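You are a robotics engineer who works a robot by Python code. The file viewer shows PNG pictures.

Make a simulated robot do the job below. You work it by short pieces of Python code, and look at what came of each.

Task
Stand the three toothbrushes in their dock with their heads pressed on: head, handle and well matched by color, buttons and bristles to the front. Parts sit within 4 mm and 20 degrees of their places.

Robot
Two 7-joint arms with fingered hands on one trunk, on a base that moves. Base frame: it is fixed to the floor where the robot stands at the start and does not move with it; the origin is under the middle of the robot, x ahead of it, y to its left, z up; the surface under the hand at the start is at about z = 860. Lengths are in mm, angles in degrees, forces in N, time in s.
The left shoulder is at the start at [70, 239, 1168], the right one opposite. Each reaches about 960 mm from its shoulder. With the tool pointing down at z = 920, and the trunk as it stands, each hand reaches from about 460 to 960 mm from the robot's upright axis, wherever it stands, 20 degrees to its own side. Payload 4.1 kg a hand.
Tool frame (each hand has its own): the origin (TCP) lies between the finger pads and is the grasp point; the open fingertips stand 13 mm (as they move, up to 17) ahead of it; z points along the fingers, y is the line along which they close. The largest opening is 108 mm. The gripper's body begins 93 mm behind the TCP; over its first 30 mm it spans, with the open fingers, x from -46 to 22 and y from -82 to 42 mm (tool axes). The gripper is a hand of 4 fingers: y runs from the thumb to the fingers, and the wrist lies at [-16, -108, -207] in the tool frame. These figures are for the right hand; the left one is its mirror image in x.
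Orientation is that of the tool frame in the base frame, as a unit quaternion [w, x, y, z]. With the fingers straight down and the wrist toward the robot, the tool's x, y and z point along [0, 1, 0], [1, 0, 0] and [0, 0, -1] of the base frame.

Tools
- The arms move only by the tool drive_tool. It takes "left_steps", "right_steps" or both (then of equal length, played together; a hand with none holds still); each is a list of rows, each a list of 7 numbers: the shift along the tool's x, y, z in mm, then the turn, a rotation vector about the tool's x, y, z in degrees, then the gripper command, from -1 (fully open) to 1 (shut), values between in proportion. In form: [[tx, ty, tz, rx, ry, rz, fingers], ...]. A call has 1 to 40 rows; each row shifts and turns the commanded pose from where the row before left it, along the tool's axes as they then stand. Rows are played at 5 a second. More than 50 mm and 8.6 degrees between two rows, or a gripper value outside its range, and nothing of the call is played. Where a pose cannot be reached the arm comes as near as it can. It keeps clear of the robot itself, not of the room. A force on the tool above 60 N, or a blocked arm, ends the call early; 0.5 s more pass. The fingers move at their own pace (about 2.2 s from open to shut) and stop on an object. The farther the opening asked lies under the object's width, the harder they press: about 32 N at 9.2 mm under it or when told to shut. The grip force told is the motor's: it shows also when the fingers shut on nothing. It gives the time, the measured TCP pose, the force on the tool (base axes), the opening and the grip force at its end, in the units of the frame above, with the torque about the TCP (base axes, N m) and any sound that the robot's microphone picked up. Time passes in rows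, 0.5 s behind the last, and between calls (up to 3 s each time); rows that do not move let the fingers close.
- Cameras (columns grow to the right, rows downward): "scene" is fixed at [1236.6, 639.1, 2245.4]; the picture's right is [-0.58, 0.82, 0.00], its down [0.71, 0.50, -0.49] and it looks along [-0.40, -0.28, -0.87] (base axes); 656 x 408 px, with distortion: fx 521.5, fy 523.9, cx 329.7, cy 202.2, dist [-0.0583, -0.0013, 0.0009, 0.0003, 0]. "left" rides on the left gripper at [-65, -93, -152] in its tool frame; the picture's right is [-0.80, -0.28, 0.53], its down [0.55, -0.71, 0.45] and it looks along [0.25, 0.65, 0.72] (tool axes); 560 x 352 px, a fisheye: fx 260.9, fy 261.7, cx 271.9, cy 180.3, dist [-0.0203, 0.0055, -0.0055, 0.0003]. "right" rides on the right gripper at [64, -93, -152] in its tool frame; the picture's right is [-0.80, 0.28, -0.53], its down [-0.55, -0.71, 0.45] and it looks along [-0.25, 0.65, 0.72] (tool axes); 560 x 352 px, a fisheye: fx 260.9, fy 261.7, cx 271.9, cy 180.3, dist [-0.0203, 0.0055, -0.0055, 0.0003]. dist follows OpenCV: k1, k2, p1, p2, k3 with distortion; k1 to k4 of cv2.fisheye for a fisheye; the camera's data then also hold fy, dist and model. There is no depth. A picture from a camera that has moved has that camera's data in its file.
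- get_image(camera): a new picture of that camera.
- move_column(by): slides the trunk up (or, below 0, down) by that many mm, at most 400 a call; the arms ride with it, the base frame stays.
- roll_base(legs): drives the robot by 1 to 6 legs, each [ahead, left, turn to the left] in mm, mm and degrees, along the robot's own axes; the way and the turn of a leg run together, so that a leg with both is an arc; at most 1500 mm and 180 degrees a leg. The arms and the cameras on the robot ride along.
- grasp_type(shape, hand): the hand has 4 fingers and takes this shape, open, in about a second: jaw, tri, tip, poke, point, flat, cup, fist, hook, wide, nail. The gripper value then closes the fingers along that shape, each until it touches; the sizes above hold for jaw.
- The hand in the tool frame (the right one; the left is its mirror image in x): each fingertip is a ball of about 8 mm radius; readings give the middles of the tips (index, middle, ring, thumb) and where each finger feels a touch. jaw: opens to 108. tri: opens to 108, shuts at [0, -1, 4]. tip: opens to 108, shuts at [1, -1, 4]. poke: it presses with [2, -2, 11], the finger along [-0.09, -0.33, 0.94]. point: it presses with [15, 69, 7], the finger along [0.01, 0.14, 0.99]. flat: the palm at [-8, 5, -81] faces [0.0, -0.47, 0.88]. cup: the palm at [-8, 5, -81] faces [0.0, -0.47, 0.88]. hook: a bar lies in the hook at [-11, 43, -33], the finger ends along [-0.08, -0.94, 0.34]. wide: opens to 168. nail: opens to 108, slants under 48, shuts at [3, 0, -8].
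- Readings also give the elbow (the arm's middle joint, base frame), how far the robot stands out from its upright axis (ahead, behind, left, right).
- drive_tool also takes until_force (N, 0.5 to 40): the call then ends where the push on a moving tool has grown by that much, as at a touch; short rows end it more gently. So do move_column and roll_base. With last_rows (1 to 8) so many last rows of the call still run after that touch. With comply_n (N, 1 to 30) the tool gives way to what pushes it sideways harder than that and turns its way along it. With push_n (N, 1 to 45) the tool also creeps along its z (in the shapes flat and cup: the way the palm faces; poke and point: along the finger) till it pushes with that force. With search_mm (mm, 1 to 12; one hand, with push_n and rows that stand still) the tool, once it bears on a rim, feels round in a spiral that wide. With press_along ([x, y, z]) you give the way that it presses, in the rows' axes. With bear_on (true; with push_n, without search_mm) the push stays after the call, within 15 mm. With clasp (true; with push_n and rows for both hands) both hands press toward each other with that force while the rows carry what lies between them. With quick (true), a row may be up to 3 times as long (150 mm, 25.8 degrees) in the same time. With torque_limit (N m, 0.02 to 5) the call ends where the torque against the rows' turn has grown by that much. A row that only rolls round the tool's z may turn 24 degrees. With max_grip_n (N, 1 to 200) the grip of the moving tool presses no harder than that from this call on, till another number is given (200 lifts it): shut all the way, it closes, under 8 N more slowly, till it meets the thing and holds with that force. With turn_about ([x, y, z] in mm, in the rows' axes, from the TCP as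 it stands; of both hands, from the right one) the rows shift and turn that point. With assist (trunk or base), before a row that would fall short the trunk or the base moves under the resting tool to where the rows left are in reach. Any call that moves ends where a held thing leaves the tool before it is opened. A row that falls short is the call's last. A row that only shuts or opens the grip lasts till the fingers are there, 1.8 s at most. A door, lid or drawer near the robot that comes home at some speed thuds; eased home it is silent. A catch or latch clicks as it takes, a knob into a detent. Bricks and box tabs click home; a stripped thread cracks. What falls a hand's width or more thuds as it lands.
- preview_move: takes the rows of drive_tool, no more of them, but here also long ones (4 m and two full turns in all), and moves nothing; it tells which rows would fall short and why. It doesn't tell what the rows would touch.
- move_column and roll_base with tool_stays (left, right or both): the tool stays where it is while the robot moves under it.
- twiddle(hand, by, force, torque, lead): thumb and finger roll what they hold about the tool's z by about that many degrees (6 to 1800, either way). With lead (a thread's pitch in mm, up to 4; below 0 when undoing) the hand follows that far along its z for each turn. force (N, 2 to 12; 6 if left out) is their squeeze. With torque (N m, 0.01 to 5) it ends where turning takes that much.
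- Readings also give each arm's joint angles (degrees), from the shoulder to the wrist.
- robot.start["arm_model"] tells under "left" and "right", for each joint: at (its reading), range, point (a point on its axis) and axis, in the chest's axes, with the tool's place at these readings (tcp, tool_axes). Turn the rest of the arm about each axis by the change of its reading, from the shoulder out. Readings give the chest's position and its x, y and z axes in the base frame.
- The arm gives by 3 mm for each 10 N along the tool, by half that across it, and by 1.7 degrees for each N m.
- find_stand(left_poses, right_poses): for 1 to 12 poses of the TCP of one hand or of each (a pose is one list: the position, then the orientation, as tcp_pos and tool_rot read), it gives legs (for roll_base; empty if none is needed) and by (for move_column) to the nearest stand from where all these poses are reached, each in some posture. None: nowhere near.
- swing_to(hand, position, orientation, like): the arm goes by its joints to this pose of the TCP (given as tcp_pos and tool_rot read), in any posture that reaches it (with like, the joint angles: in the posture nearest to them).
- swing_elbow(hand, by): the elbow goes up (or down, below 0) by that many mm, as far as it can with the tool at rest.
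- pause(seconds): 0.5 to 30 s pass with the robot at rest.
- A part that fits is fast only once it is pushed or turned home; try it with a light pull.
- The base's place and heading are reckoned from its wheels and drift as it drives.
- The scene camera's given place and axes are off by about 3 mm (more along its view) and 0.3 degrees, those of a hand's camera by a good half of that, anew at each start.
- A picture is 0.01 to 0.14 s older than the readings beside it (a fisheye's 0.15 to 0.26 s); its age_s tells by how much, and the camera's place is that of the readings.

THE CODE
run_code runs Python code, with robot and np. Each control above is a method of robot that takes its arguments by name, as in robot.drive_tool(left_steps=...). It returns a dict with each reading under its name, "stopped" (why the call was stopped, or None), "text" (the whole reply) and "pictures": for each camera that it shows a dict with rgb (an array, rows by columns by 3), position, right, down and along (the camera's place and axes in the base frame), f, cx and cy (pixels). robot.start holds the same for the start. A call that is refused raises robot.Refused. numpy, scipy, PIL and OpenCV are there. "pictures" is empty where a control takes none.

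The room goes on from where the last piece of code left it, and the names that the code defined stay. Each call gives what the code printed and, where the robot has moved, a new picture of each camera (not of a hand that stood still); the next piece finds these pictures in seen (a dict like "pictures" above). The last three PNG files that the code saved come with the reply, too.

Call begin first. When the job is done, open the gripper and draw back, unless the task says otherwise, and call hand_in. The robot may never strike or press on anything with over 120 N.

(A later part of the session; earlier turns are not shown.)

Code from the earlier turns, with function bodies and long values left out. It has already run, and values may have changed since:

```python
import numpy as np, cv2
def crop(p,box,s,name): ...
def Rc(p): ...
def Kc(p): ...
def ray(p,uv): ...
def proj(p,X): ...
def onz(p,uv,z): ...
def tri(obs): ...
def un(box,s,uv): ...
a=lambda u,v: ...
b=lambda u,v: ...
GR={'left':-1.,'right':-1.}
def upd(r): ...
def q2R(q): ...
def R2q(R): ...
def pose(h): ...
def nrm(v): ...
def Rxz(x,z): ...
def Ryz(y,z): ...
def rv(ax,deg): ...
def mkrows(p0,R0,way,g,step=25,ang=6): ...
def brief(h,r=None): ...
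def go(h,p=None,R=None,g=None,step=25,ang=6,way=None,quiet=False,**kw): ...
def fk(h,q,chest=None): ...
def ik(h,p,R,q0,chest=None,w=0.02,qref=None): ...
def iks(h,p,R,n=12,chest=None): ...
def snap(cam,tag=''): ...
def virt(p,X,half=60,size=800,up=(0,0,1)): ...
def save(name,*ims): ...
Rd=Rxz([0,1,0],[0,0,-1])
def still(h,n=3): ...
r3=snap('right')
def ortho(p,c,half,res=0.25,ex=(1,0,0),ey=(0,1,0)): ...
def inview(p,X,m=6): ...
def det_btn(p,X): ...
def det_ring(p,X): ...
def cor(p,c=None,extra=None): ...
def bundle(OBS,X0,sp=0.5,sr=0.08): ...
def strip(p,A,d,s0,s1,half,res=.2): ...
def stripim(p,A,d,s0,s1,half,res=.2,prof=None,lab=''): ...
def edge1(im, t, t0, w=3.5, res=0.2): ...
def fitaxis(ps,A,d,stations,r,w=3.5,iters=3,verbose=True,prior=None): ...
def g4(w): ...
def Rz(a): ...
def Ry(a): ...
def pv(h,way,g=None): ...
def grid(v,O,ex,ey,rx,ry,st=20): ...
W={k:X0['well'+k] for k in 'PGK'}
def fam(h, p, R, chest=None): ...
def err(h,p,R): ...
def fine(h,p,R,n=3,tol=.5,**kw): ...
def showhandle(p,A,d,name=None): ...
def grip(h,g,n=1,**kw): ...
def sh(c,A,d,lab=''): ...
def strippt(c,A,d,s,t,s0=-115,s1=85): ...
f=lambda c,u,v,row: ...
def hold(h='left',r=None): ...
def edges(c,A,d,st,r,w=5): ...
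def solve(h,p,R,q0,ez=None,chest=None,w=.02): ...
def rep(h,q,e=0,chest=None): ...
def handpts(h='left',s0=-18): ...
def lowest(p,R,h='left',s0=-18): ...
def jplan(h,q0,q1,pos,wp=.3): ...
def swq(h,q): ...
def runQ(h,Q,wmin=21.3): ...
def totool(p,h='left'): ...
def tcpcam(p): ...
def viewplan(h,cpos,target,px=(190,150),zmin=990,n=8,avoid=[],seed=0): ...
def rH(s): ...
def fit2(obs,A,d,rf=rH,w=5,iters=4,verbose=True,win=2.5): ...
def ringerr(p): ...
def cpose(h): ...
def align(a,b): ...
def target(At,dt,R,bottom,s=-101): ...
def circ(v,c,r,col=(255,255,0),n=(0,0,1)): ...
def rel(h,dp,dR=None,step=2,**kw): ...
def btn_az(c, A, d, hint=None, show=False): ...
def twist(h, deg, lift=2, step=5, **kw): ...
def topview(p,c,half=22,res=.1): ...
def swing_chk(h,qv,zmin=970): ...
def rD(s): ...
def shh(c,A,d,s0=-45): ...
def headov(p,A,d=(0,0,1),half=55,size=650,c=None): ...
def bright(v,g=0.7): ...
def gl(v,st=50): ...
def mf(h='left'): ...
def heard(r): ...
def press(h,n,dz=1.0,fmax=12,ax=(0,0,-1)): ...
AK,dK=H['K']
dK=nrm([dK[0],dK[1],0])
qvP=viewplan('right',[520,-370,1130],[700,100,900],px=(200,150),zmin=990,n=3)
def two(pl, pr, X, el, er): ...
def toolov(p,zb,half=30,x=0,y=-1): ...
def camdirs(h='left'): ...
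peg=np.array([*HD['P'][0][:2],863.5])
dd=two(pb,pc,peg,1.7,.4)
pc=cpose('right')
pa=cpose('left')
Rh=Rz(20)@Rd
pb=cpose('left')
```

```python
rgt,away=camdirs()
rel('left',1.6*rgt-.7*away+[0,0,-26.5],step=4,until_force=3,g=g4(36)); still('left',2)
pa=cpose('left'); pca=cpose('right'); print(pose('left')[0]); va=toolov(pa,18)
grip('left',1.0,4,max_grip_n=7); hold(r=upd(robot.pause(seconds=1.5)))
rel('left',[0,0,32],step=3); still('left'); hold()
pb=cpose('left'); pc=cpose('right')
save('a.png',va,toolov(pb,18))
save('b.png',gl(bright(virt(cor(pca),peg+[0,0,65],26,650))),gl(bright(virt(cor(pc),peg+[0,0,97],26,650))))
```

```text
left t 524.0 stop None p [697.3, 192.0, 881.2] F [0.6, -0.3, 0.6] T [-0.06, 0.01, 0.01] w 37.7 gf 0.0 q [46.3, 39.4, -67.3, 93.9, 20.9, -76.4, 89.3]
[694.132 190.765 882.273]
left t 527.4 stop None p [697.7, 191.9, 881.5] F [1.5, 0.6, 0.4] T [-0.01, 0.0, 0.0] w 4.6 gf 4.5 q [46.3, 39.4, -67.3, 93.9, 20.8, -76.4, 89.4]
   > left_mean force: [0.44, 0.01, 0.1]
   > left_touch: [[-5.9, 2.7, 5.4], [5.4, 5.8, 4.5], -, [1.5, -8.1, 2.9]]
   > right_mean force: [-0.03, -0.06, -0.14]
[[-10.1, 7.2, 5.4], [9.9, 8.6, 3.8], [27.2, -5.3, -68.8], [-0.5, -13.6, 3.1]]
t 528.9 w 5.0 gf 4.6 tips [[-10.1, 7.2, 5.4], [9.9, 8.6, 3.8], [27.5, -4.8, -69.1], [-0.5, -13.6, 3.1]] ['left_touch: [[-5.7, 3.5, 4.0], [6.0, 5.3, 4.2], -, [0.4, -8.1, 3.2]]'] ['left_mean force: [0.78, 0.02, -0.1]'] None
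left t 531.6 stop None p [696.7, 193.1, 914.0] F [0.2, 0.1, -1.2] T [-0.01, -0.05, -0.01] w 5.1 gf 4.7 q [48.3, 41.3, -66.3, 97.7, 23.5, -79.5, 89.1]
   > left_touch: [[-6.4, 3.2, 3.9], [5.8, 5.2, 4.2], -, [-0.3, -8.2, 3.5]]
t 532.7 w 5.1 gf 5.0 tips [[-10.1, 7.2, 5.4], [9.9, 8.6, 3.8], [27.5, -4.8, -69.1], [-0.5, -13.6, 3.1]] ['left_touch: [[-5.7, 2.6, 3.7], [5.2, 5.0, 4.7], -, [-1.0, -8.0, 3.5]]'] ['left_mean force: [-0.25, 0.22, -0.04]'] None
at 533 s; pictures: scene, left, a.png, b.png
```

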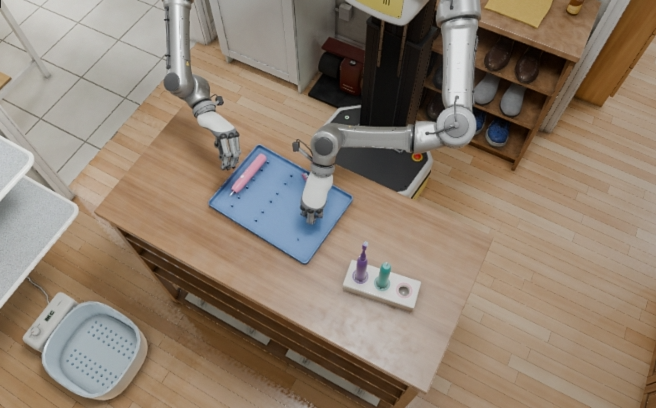

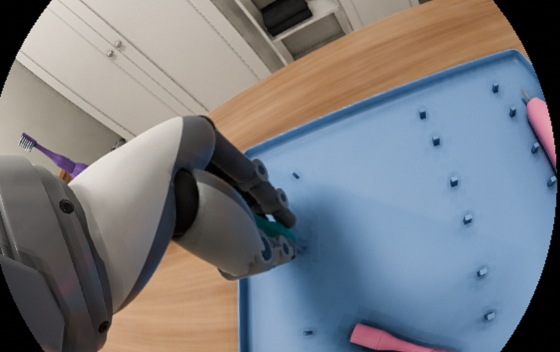

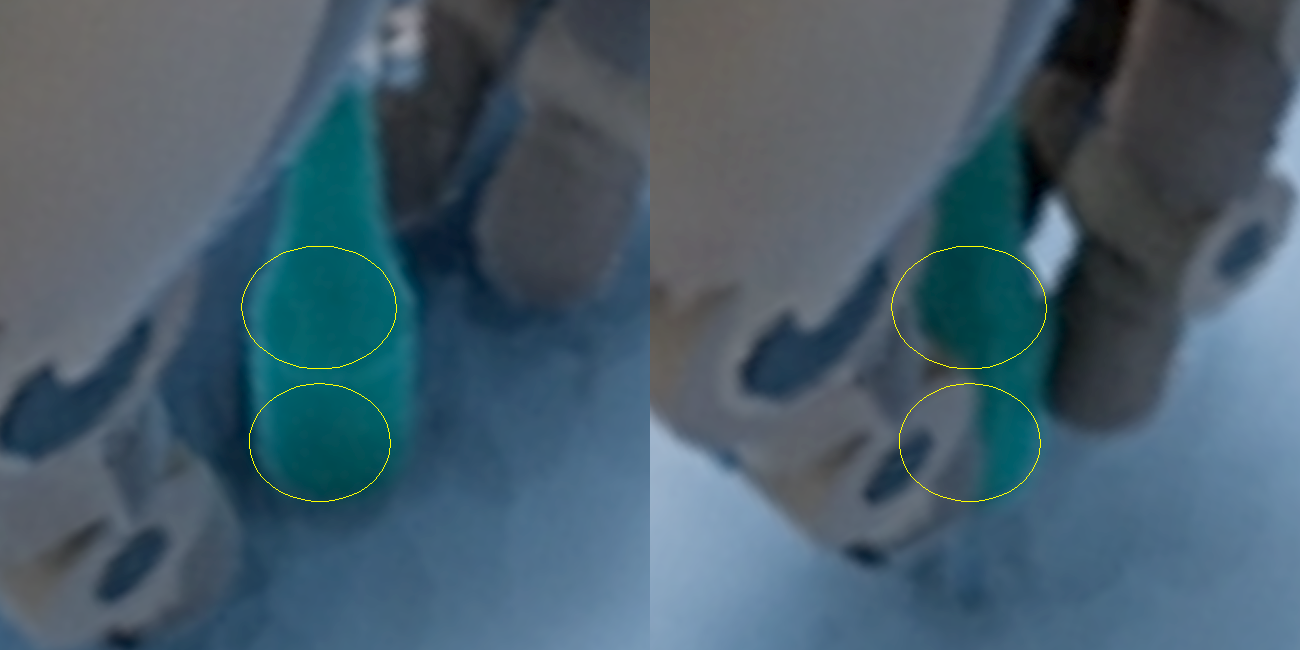

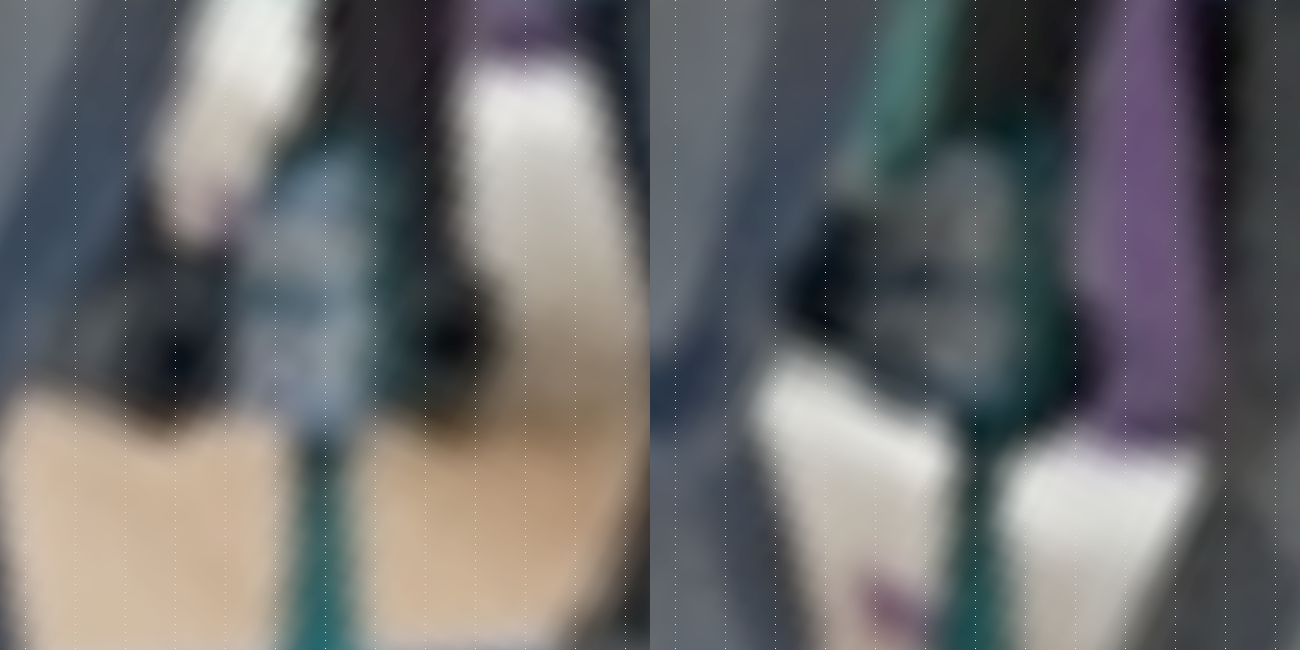

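```python
go('left',way=[([680,160,990],Rz(25)@Rd),([640,50,1000],Rz(35)@Rd)],step=15); still('left'); hold()
pb=cpose('left'); pc=cpose('right'); t,R=pose('left')
c=cor(pc); v=c['position']-t; print('cam az',np.degrees(np.arctan2(v[1],v[0]))%360,np.linalg.norm(v))
save('b.png',gl(bright(virt(c,t+[0,0,48],26,650),.6)),bright(virt(c,t+[0,0,25],60,650)))
```

```text
left t 536.0 stop None p [641.9, 50.7, 999.0] F [0.9, -0.9, -0.1] T [0.03, 0.0, -0.03] w 4.2 gf 4.3 q [56.6, 24.3, -65.0, 103.4, 26.2, -112.1, 108.1]
   > left_touch: [[-6.0, 2.4, 4.1], [5.6, 5.0, 3.7], -, [0.1, -6.9, 2.9]]
t 537.1 w 4.3 gf 4.2 tips [[-10.1, 7.2, 5.4], [9.9, 8.6, 3.8], [27.5, -4.8, -69.1], [-0.5, -13.6, 3.1]] ['left_touch: [[-5.8, 3.6, 4.3], [5.4, 5.4, 4.0], -, [0.7, -7.0, 3.1]]'] ['left_mean force: [0.1, -0.01, -0.17]'] None
cam az 264.94335498466177 247.87980138694087
at 537 s; pictures: scene, left, b.png
```

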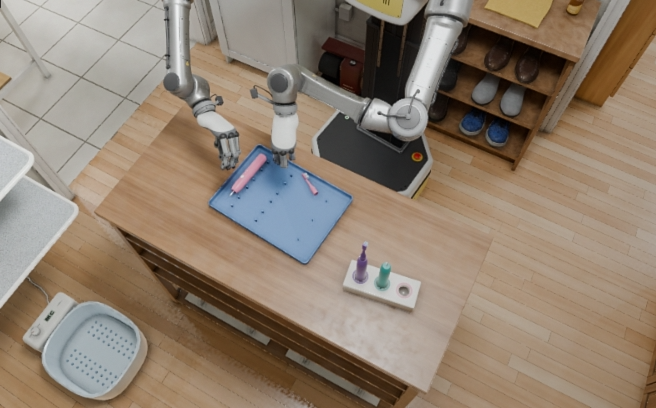

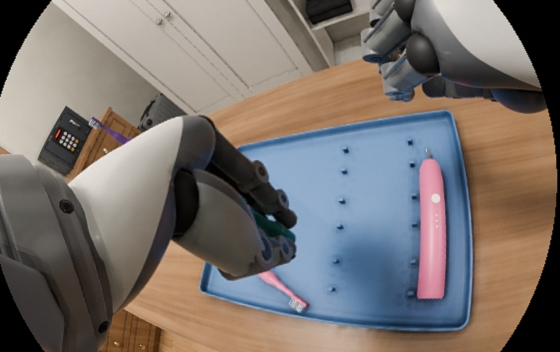

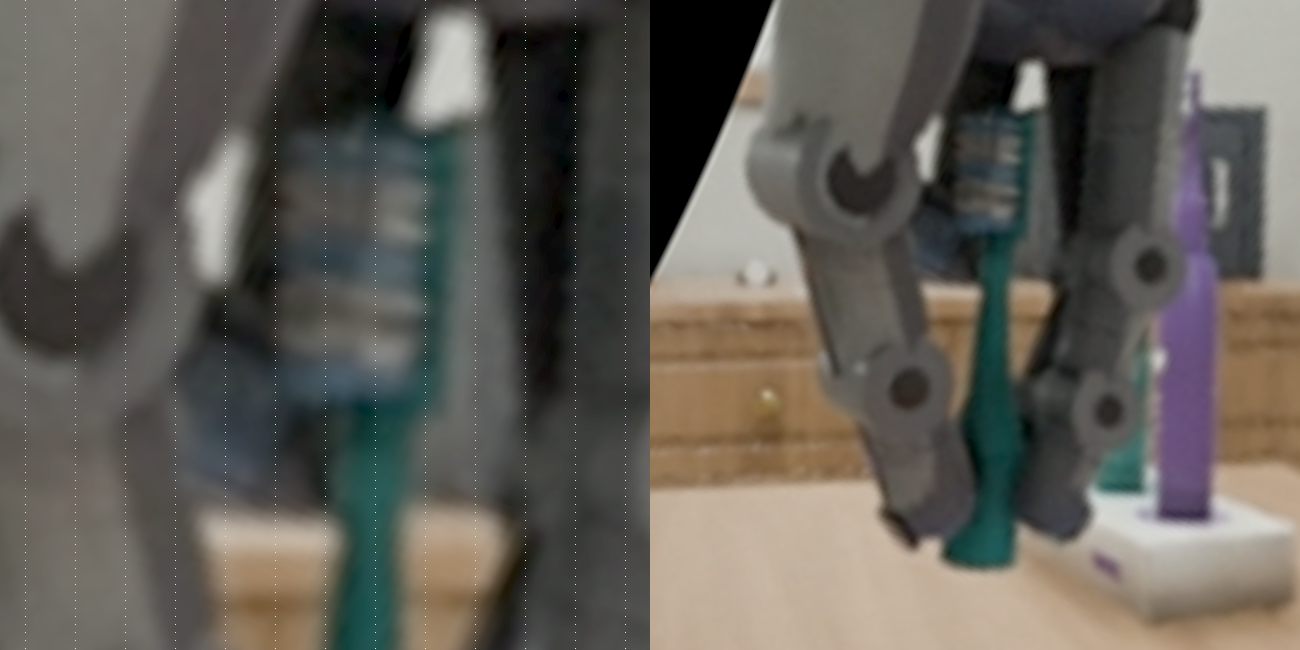

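```python
Rh2=Rz(-19)@Rd; top=np.array([752.3,470.0,1042.])
go('left',way=[([640,150,1040],Rz(20)@Rd),([640,320,1085],Rd),(top+[0,0,42]-85*Rh2[:,1],Rh2),(top+[0,0,42],Rh2)],step=15,ang=5); still('left'); hold()
qvD3=viewplan('right',[610,150,1055],[752,470,1050],px=(200,150),avoid=[(np.array([770,411,1080]),70),(np.array([680,410,1230]),60),(np.array([640,410,1230]),60)],zmin=1000,n=2)
swing_chk('right',qvD3); still('right')
pb=cpose('left'); pc=cpose('right'); t,R=pose('left'); print(t)
save('a.png',gl(bright(virt(cor(pb),top+[0,0,15],35,650))),gl(bright(virt(cor(pc),top+[0,0,45],75,650))))
```

```text
left t 546.2 stop None p [753.4, 469.8, 1082.2] F [0.1, -1.1, 0.1] T [-0.01, 0.0, 0.0] w 4.5 gf 6.4 q [53.0, 68.3, -46.7, 81.0, 80.5, -55.0, 2.5]
   > left_touch: [[-6.7, 3.3, 4.5], [4.8, 4.3, 3.4], -, [0.1, -8.1, 3.2]]
t 547.3 w 4.1 gf 7.1 tips [[-10.0, 6.9, 5.2], [9.3, 8.4, 5.9], [26.6, -4.9, -72.1], [-0.5, -13.6, 3.1]] ['left_touch: [[-5.8, 3.0, 4.6], [5.1, 5.3, 3.7], -, [0.3, -6.9, 2.9]]'] ['left_mean force: [0.22, 0.0, -0.12]'] None
1 [  76.    8.  -77.   45. -149.  -16. -157.] tcp [ 750.  279. 1063.] cam [ 611.  149. 1057.] wr [ 645.   75. 1111.] elb [ 459. -174. 1235.] z [ 0.58  0.59 -0.57]
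1 [  77.    8.  -78.   44. -148.  -17. -157.] tcp [ 750.  279. 1063.] cam [ 612.  149. 1058.] wr [ 646.   75. 1111.] elb [ 459. -172. 1238.] z [ 0.58  0.59 -0.57]
[[746.0, -58.0, 1016.0], [758.0, -11.0, 1023.0], [765.0, 35.0, 1029.0], [769.0, 80.0, 1037.0], [771.0, 123.0, 1044.0], [769.0, 165.0, 1050.0], [765.0, 205.0, 1056.0], [758.0, 243.0, 1060.0], [750.0, 279.0, 1063.0]]
dt 1.7 dq [ 1.  1. -2.  2.  5.  0. -3.] p [749.9, 278.0, 1063.3] w 7.6 [] None
[ 751.424  470.271 1081.46 ]
at 550 s; pictures: scene, right, left, a.png
```

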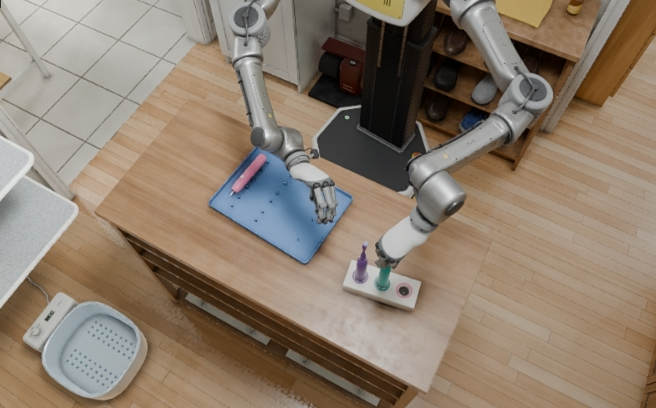

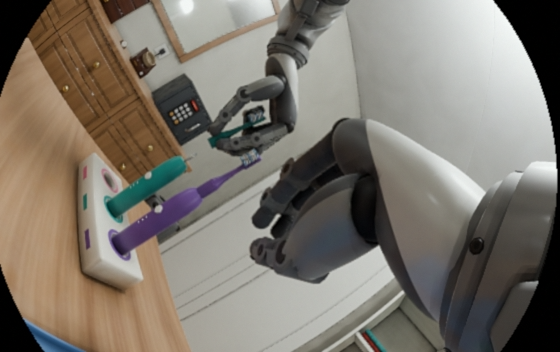

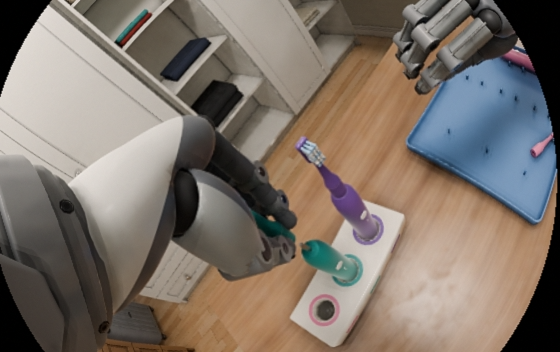

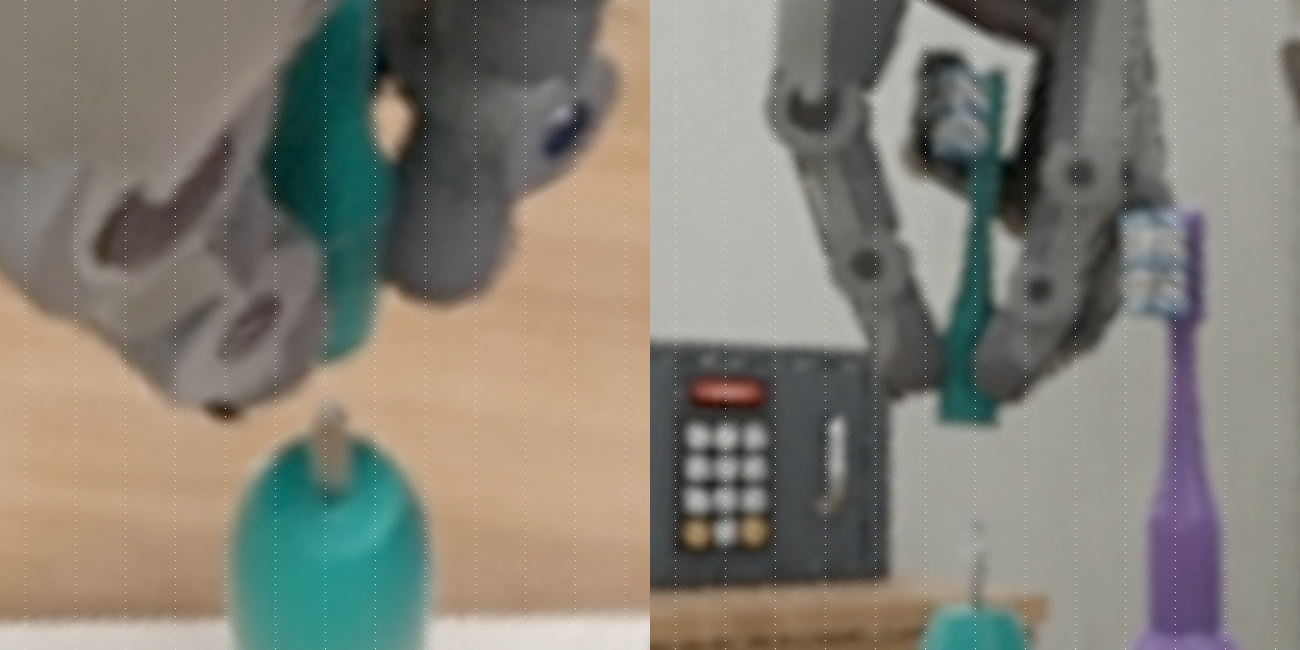

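```python
t,R=pose('left'); mouth=np.array([0,-2.5,17.5]); Rn=align(R@[.016,.075,-1],[0,0,1])@R
dd=two(pb,pc,top,2.0,2.1); print(dd)
go('left',t+R@mouth-Rn@mouth+dd+[0,0,-18],Rn,step=3,ang=1,until_force=3); still('left')
pb=cpose('left'); pc=cpose('right'); print(pose('left')[0])
save('a.png',gl(bright(virt(cor(pb),top,26,650))),gl(bright(virt(cor(pc),top,26,650))))
save('b.png',gl(bright(virt(cor(pc),top+[0,0,30],75,650))))
```

```text
[ 1.568 -1.644  0.   ]
left t 551.8 stop None p [751.8, 469.4, 1064.4] F [-0.9, 0.9, 0.2] T [0.01, -0.03, 0.0] w 5.4 gf 7.2 q [50.0, 69.9, -48.1, 84.7, 77.3, -47.7, 5.2]
   > left_touch: [[-6.4, 3.2, 3.8], [5.8, 4.0, 4.7], -, [0.1, -6.4, 2.4]]
[ 750.848  468.867 1065.308]
at 553 s; pictures: scene, left, a.png, b.png
```

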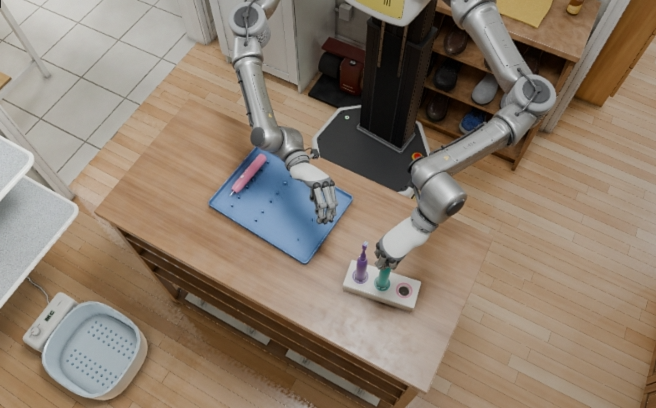

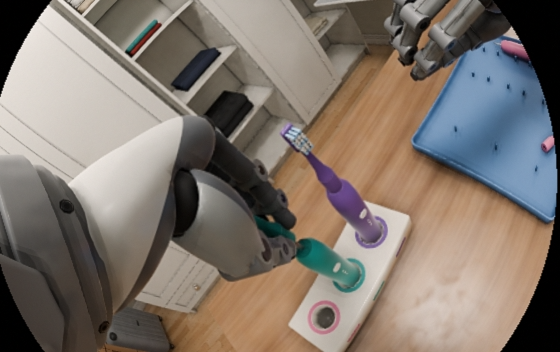

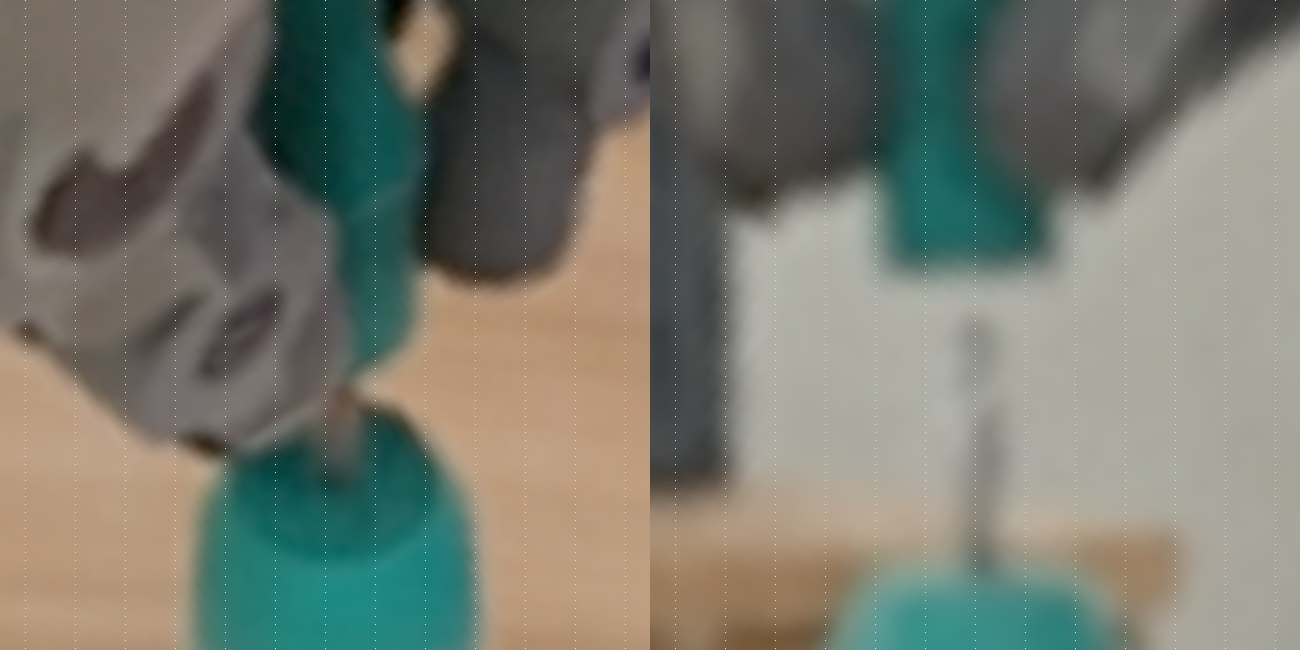

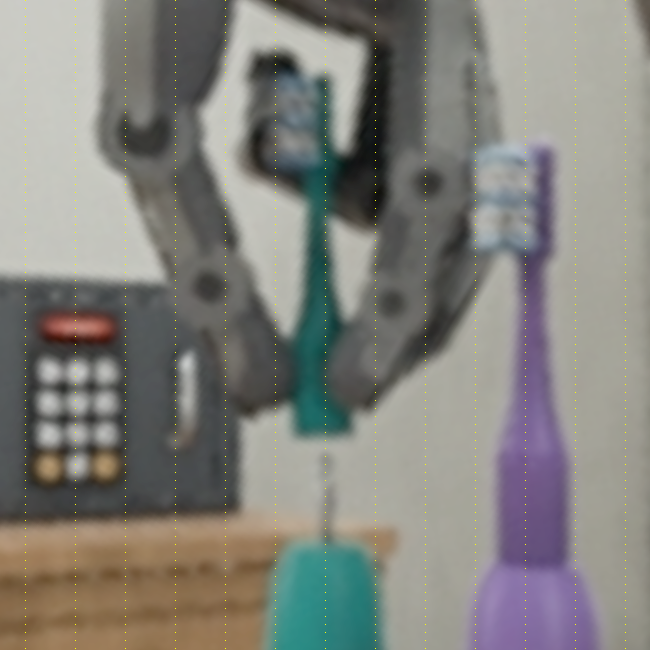

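```python
dd=two(pb,pc,top,.6,.8); rel('left',dd+[0,0,-1],quiet=True); still('left',2)
r=rel('left',[0,0,-14],step=1,until_force=3.5); hold(r=upd(robot.pause(seconds=1)))
pb=cpose('left'); pc=cpose('right'); print(pose('left')[0])
save('a.png',gl(bright(virt(cor(pb),top+[0,0,-10],26,650))),gl(bright(virt(cor(pc),top+[0,0,-10],26,650))))
```

```text
left t 557.9 stop stopped in row 14 (left hand): the force on the tool changed by as much as was asked; the commanded pose now lies on the row's line, as far along as the tool got p [753.7, 469.6, 1053.7] F [-0.2, -0.8, 1.2] T [0.01, 0.04, 0.0] w 5.4 gf 7.3 q [49.3, 69.1, -48.2, 84.0, 76.8, -46.8, 4.9]
   > left_touch: [[-6.3, 1.5, 4.8], [6.7, 4.5, 3.9], -, [0.1, -8.1, 3.3]]
t 558.9 w 5.4 gf 7.0 tips [[-9.7, 6.2, 3.6], [10.0, 8.6, 4.2], [26.6, -4.9, -72.1], [-0.5, -13.6, 3.1]] ['left_touch: [[-5.7, 2.1, 3.3], [5.9, 4.3, 4.0], -, [-0.3, -8.6, 3.6]]'] ['left_mean force: [-0.32, -0.08, 1.82]'] None
[ 750.862  469.574 1053.236]
at 559 s; pictures: scene, left, a.png
```

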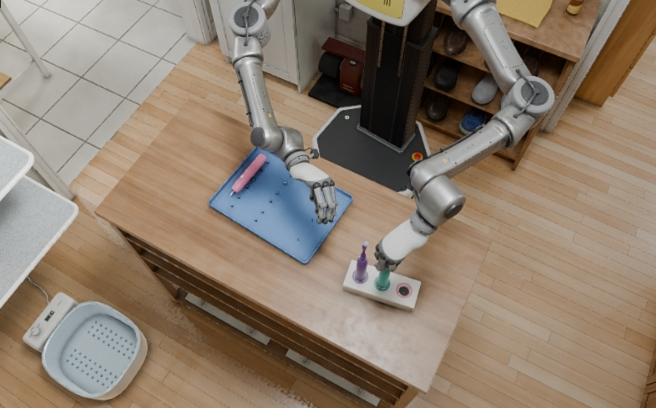

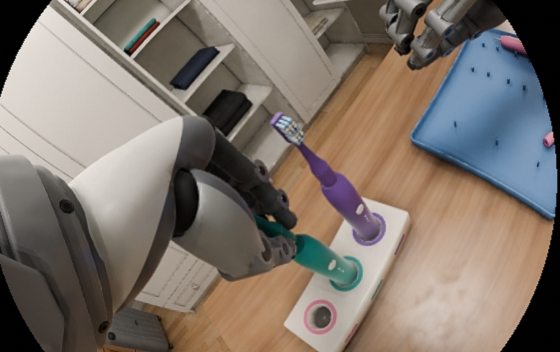

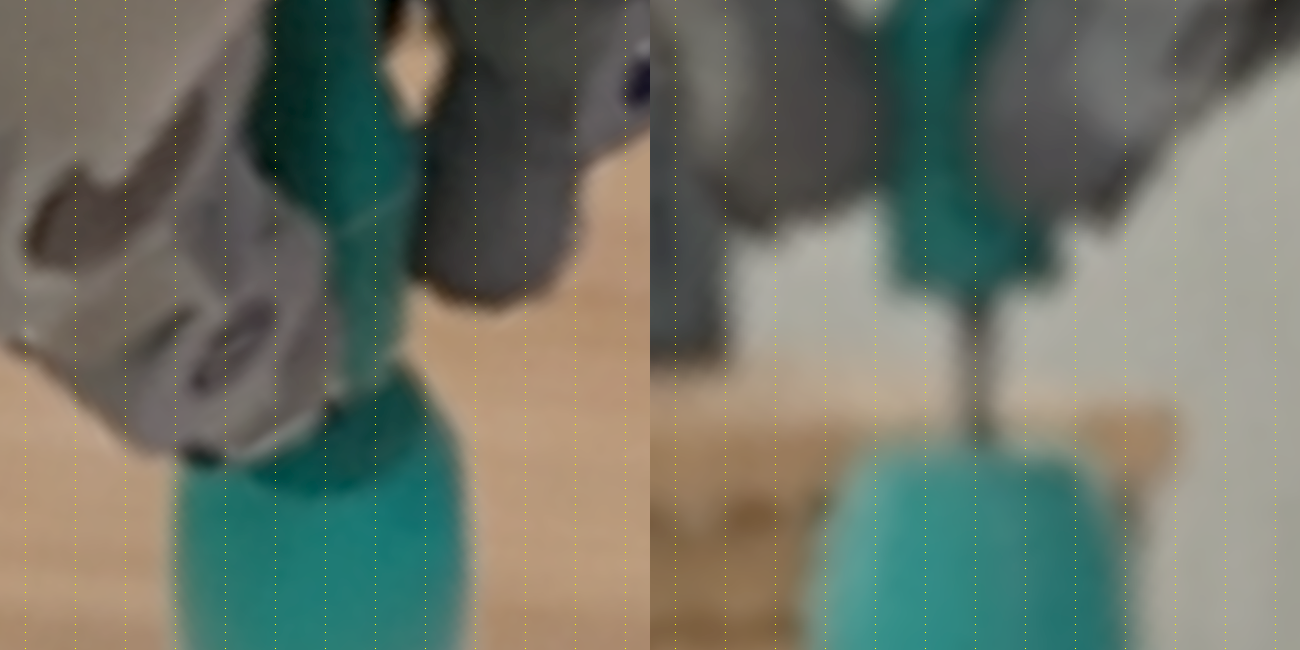

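```python
def press(h,n,dz=1.0,fmax=12,ax=(0,0,-1),after=2):
    left=None
    for i in range(n):
        p,R=pose(h); st=R.T@(np.array(ax)*dz)
        r=upd(robot.drive_tool(**{h+'_steps':[[*map(float,st),0,0,0,GR[h]]]+[[0,0,0,0,0,0,GR[h]]]*3}))
        print(i,'z',r[h+'_tcp_pos'][2],'F',mf(h),'w',r[h+'_gripper_width'],heard(r),r['stopped'])
        if left is not None: left-=1
        elif any('snap' in s for s in heard(r)): left=after
        if r['stopped'] or mf(h)[2]>fmax or left==0: break
grip('left',1.0,4,max_grip_n=15)
press('left',22,1.0,14); hold()
pb=cpose('left'); pc=cpose('right')
save('a.png',gl(bright(virt(cor(pc),top+[0,0,-10],26,650))),bright(virt(cor(pc),top+[0,0,0],90,650)))
```

```text
left t 560.1 stop None p [753.5, 469.6, 1053.4] F [0.4, -0.6, 1.9] T [0.01, -0.01, 0.0] w 4.5 gf 15.2 q [49.2, 69.1, -48.2, 84.1, 76.7, -46.8, 5.0]
   > left_mean force: [-0.44, 0.07, 1.22]
   > left_touch: [[-6.5, 3.2, 4.0], [5.5, 4.2, 5.1], -, [-0.3, -7.1, 2.3]]
   > right_mean force: [-0.13, 0.13, -0.21]
[[-9.7, 6.2, 3.6], [8.4, 7.5, 3.6], [26.6, -4.9, -72.1], [-0.3, -13.1, 1.5]]
0 z 1053.3 F [0.09 0.01 2.41] w 4.3 [] None
1 z 1052.0 F [0.08 0.05 2.41] w 5.0 [] None
2 z 1051.6 F [ 0.07 -0.31  2.66] w 4.5 [] None
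3 z 1050.4 F [ 0.5  -0.16  2.53] w 4.3 [] None
4 z 1049.8 F [ 0.42 -0.33  2.69] w 4.6 [] None
5 z 1047.7 F [ 0.13 -0.12  2.82] w 4.8 [] None
6 z 1047.8 F [ 0.45 -0.21  3.6 ] w 4.9 [] None
7 z 1046.9 F [-0.33 -0.32  4.43] w 4.8 [] None
8 z 1046.6 F [ 0.14 -0.04  4.71] w 4.8 [] None
9 z 1045.4 F [-0.04 -0.31  5.98] w 4.9 [] None
10 z 1045.2 F [ 0.01 -0.21  7.43] w 4.9 [] None
11 z 1044.9 F [0.3  0.06 8.13] w 4.9 [] None
12 z 1044.2 F [ 0.24 -0.7   9.09] w 5.2 [] None
13 z 1044.2 F [ 0.05 -0.27  9.  ] w 5.2 [] None
14 z 1043.9 F [ 0.27 -0.27  9.79] w 5.5 [] None
15 z 1041.3 F [ 0.36 -0.56  8.62] w 5.5 [] None
16 z 1037.9 F [ 0.2  -0.5   8.11] w 5.5 ['heard: snap'] None
17 z 1037.5 F [-0.08 -0.43  8.48] w 5.6 [] None
18 z 1037.4 F [-0.15 -0.57  8.59] w 5.4 [] None
t 584.9 w 5.4 gf 15.2 tips [[-9.2, 6.9, 3.7], [8.3, 8.3, 4.6], [26.6, -4.9, -72.1], [-0.4, -13.0, 2.0]] ['left_touch: [[-5.8, 1.3, 3.6], [6.1, 4.0, 4.0], -, [0.3, -6.9, 3.4]]'] ['left_mean force: [-0.15, -0.57, 8.59]'] None
at 585 s; pictures: scene, left, a.png
```

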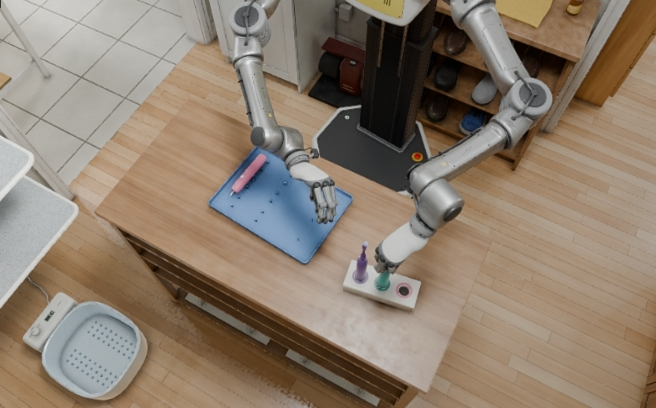

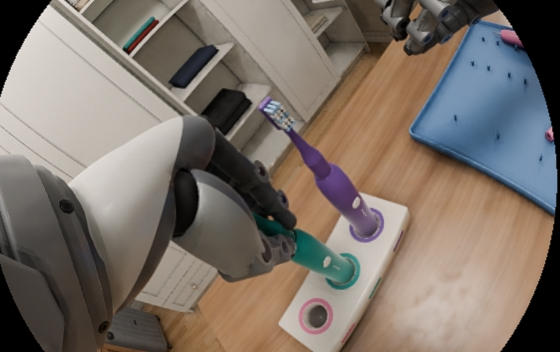

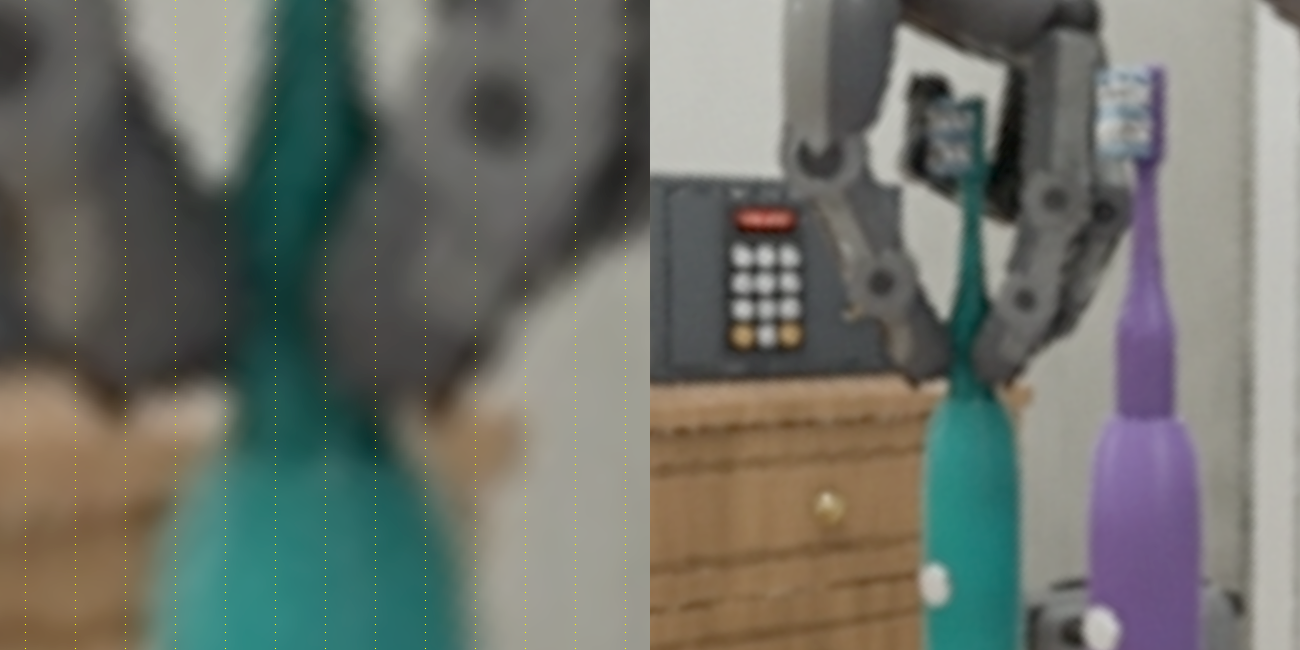

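```python
rel('left',[0,0,3],quiet=True); grip('left',g4(48),3)
rel('left',[0,0,100],step=8,until_force=3); still('left')
pb=cpose('left'); pc=cpose('right')
save('a.png',bright(virt(cor(pb),top+[0,-30,0],80,650)),bright(virt(cor(pc),top+[0,0,-40],130,650)))
save('b.png',topview(pb,[*W['G'][:2],1105],res=.07),topview(pb,[*W['P'][:2],1105],res=.07))
```

```text
left t 588.7 stop None p [752.7, 470.9, 1040.4] F [-0.2, 0.3, 0.7] T [-0.01, 0.07, -0.01] w 46.4 gf 0.0 q [48.2, 68.5, -48.2, 83.6, 76.2, -45.8, 4.6]
   > left_mean force: [-0.04, -0.01, 0.26]
   > right_mean force: [-0.15, 0.2, 0.14]
[[-10.4, 31.3, 4.5], [9.3, 31.1, 4.5], [27.6, -8.1, -60.2], [2.5, -32.8, 3.3]]
left t 593.2 stop None p [753.0, 469.8, 1136.9] F [0.0, 0.4, -0.4] T [-0.02, 0.02, 0.0] w 46.4 gf 0.1 q [54.7, 72.2, -45.1, 85.7, 80.6, -54.8, 5.0]
at 594 s; pictures: scene, left, a.png, b.png
```

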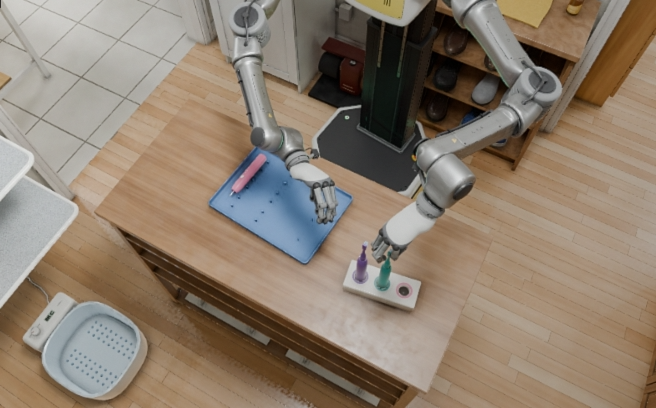

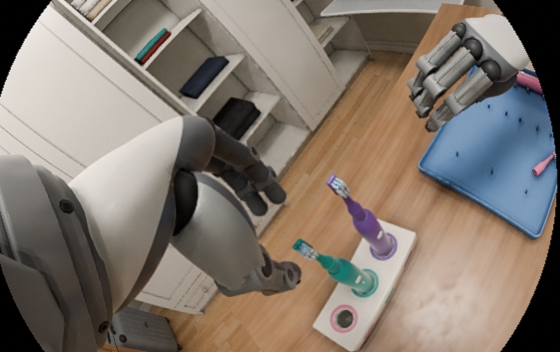

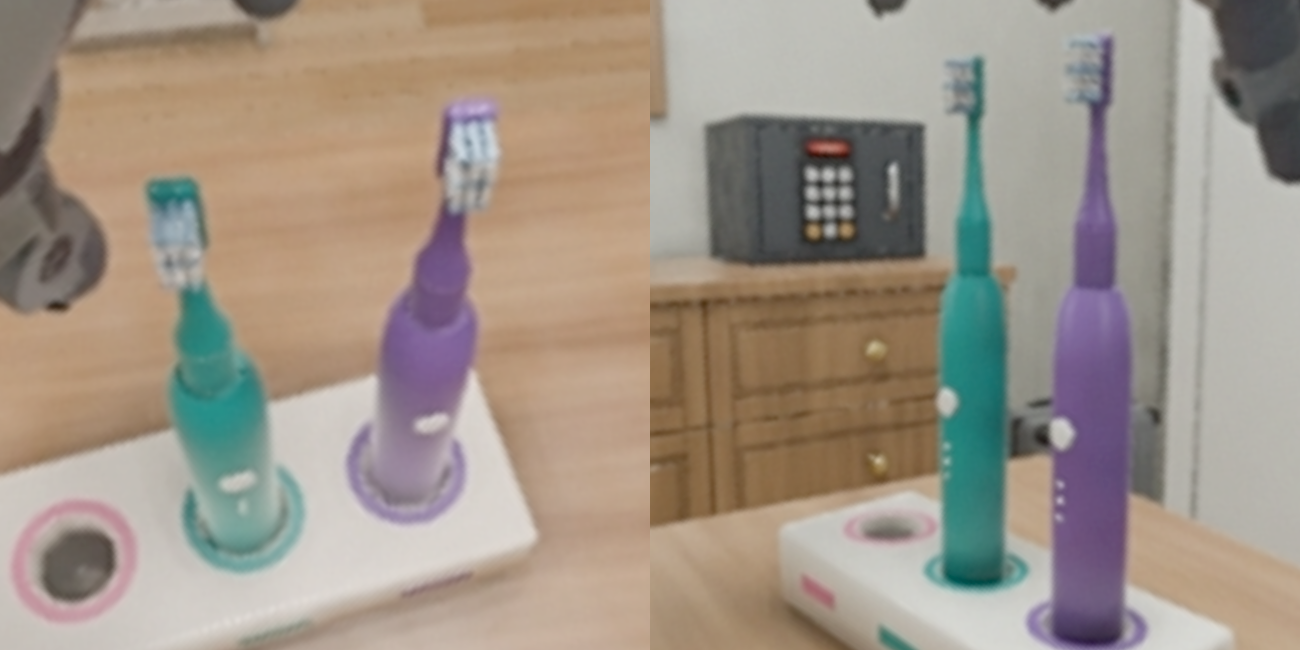

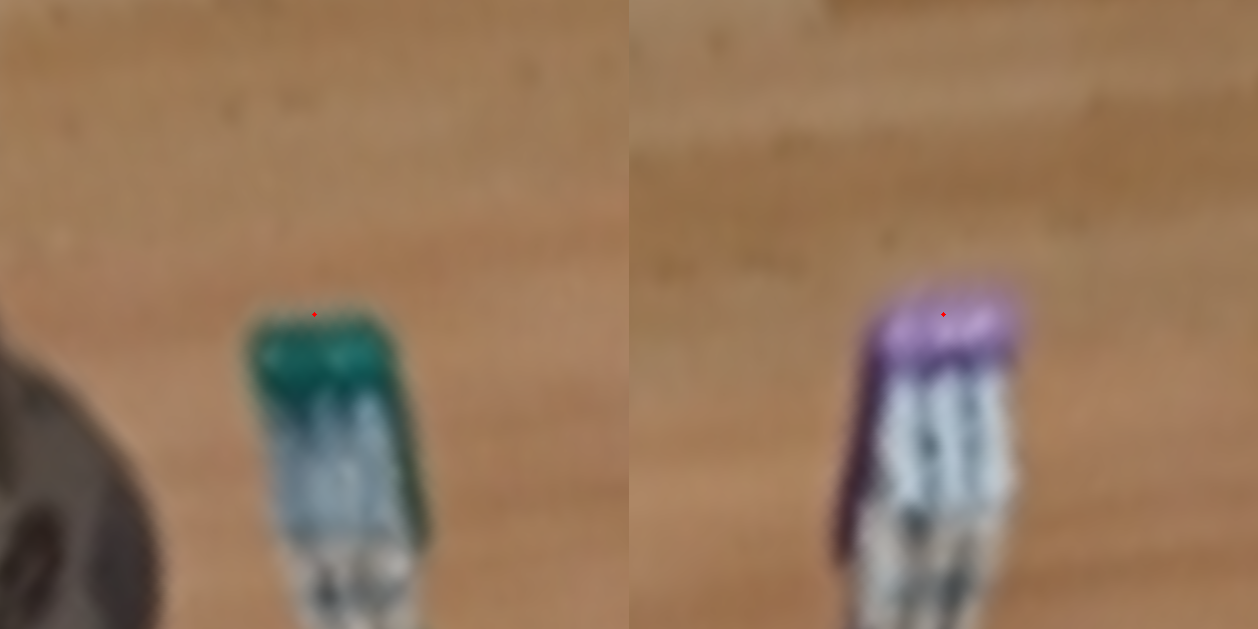

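```python
swing_chk('right',qvP)
cpose('left'); RgK2=Rxz(dK,[0,0,-1])
go('left',way=[([640,470,1140],Rz(-19)@Rd),([630,250,1080],Rz(-30)@Rd),([680,-20,1000],Rz(-60)@Rd)],step=20); still('left'); pa=cpose('left')
go('left',[690,-75,975],RgK2); still('left'); pb=cpose('left')
def orthog(p,c,half,res,st=20):
    im,U,V=ortho(cor(p),c,half,res,ex=(0,-1,0),ey=(-1,0,0)); im=np.clip(im,0,255).astype(np.uint8).copy()
    for x in range(int(np.ceil((c[0]-half)/st))*st,int(c[0]+half)+1,st):
        r_=int(round((c[0]+half-x)/res)); im[min(r_,im.shape[0]-1),::6]=(255,255,0); cv2.putText(im,str(x),(2,r_-2),0,.4,(255,255,0))
    for y in range(int(np.ceil((c[1]-half)/st))*st,int(c[1]+half)+1,st):
        c_=int(round((c[1]+half-y)/res)); im[::6,min(c_,im.shape[1]-1)]=(255,255,0); cv2.putText(im,str(y),(c_+2,12),0,.4,(255,255,0))
    return im
save('a.png',orthog(pa,[690,-55,875],100,.3),orthog(r3,[690,-55,875],100,.3))
```

```text
[[747.0, 279.0, 1068.0], [757.0, 226.0, 1068.0], [763.0, 166.0, 1064.0], [764.0, 99.0, 1059.0], [758.0, 28.0, 1054.0], [744.0, -46.0, 1050.0], [721.0, -120.0, 1048.0], [688.0, -189.0, 1047.0], [646.0, -251.0, 1048.0]]
dt 3.1 dq [-1.  2.  3.  1. -3.  2.  2.] p [645.5, -249.9, 1047.9] w 7.6 [] None
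left t 604.7 stop None p [681.9, -22.6, 1002.6] F [0.2, -1.2, 0.6] T [0.0, 0.04, 0.0] w 46.4 gf 0.1 q [62.8, 32.9, -63.5, 94.3, 63.2, -55.9, 11.4]
left t 607.0 stop None p [691.7, -74.8, 974.9] F [-0.6, 0.6, 0.6] T [-0.01, 0.03, -0.01] w 46.4 gf 0.1 q [68.2, 21.9, -62.4, 72.9, 88.4, -58.5, -33.4]
at 608 s; pictures: scene, right, left, a.png
```

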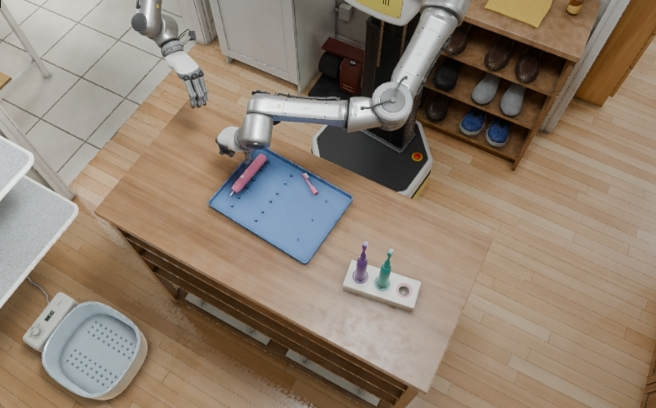

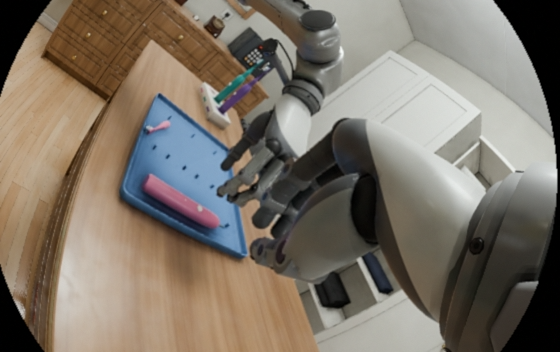

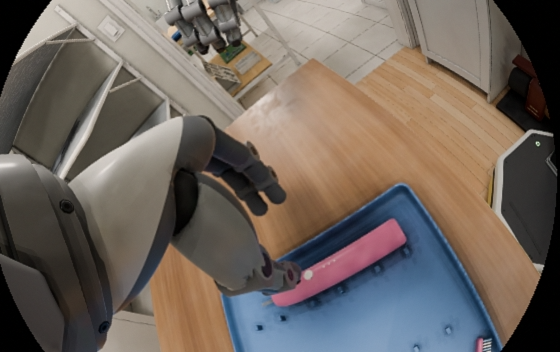

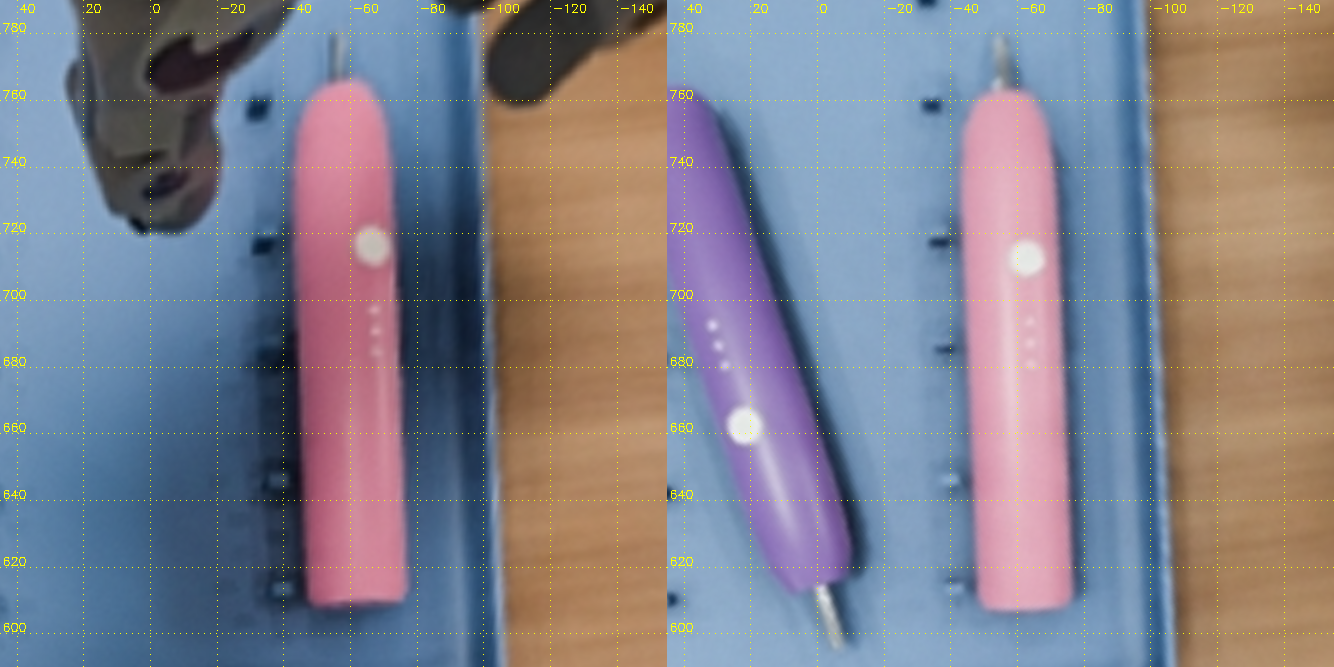

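```python
pgK2=np.array([664.8,-59.8,882.])
go('left',pgK2+[0,0,28],RgK2,step=10,g=g4(38),until_force=3); still('left',2)
pa=cpose('left'); print(err('left',pgK2+[0,0,28],RgK2))
AK2=np.array([AK[0],AK[1],877.3])
go('left',pgK2,RgK2,step=3,until_force=3); still('left',2); hold()
pb=cpose('left'); print(err('left',pgK2,RgK2))
save('a.png',np.vstack([sh(cor(pa),AK2,dK),sh(totool(pb),np.array([43,0,4.]),np.array([1,0,0.]))]))
```

```text
left t 610.9 stop None p [665.6, -59.2, 908.1] F [-0.2, 0.0, -0.2] T [0.01, -0.01, 0.01] w 39.0 gf 0.1 q [62.3, 23.0, -65.8, 75.8, 85.0, -53.7, -33.1]
(array([ 1.7, -0.2,  0.9]), array([-0.06, -0.35, -0.07]))
left t 613.8 stop None p [666.8, -60.0, 882.6] F [-0.3, -0.3, 0.2] T [-0.03, 0.0, 0.03] w 39.0 gf 0.1 q [60.8, 21.0, -66.1, 72.2, 84.5, -52.2, -36.2]
t 614.5 w 39.0 gf 0.1 tips [[-9.5, 27.9, 4.3], [9.2, 26.0, 4.3], [27.6, -8.1, -60.2], [2.6, -26.2, 2.8]] [] ['left_mean force: [0.14, -0.47, 0.21]'] None
(array([-2.4,  0. ,  0.4]), array([ 0.08,  0.38, -0.06]))
at 615 s; pictures: scene, left, a.png
```

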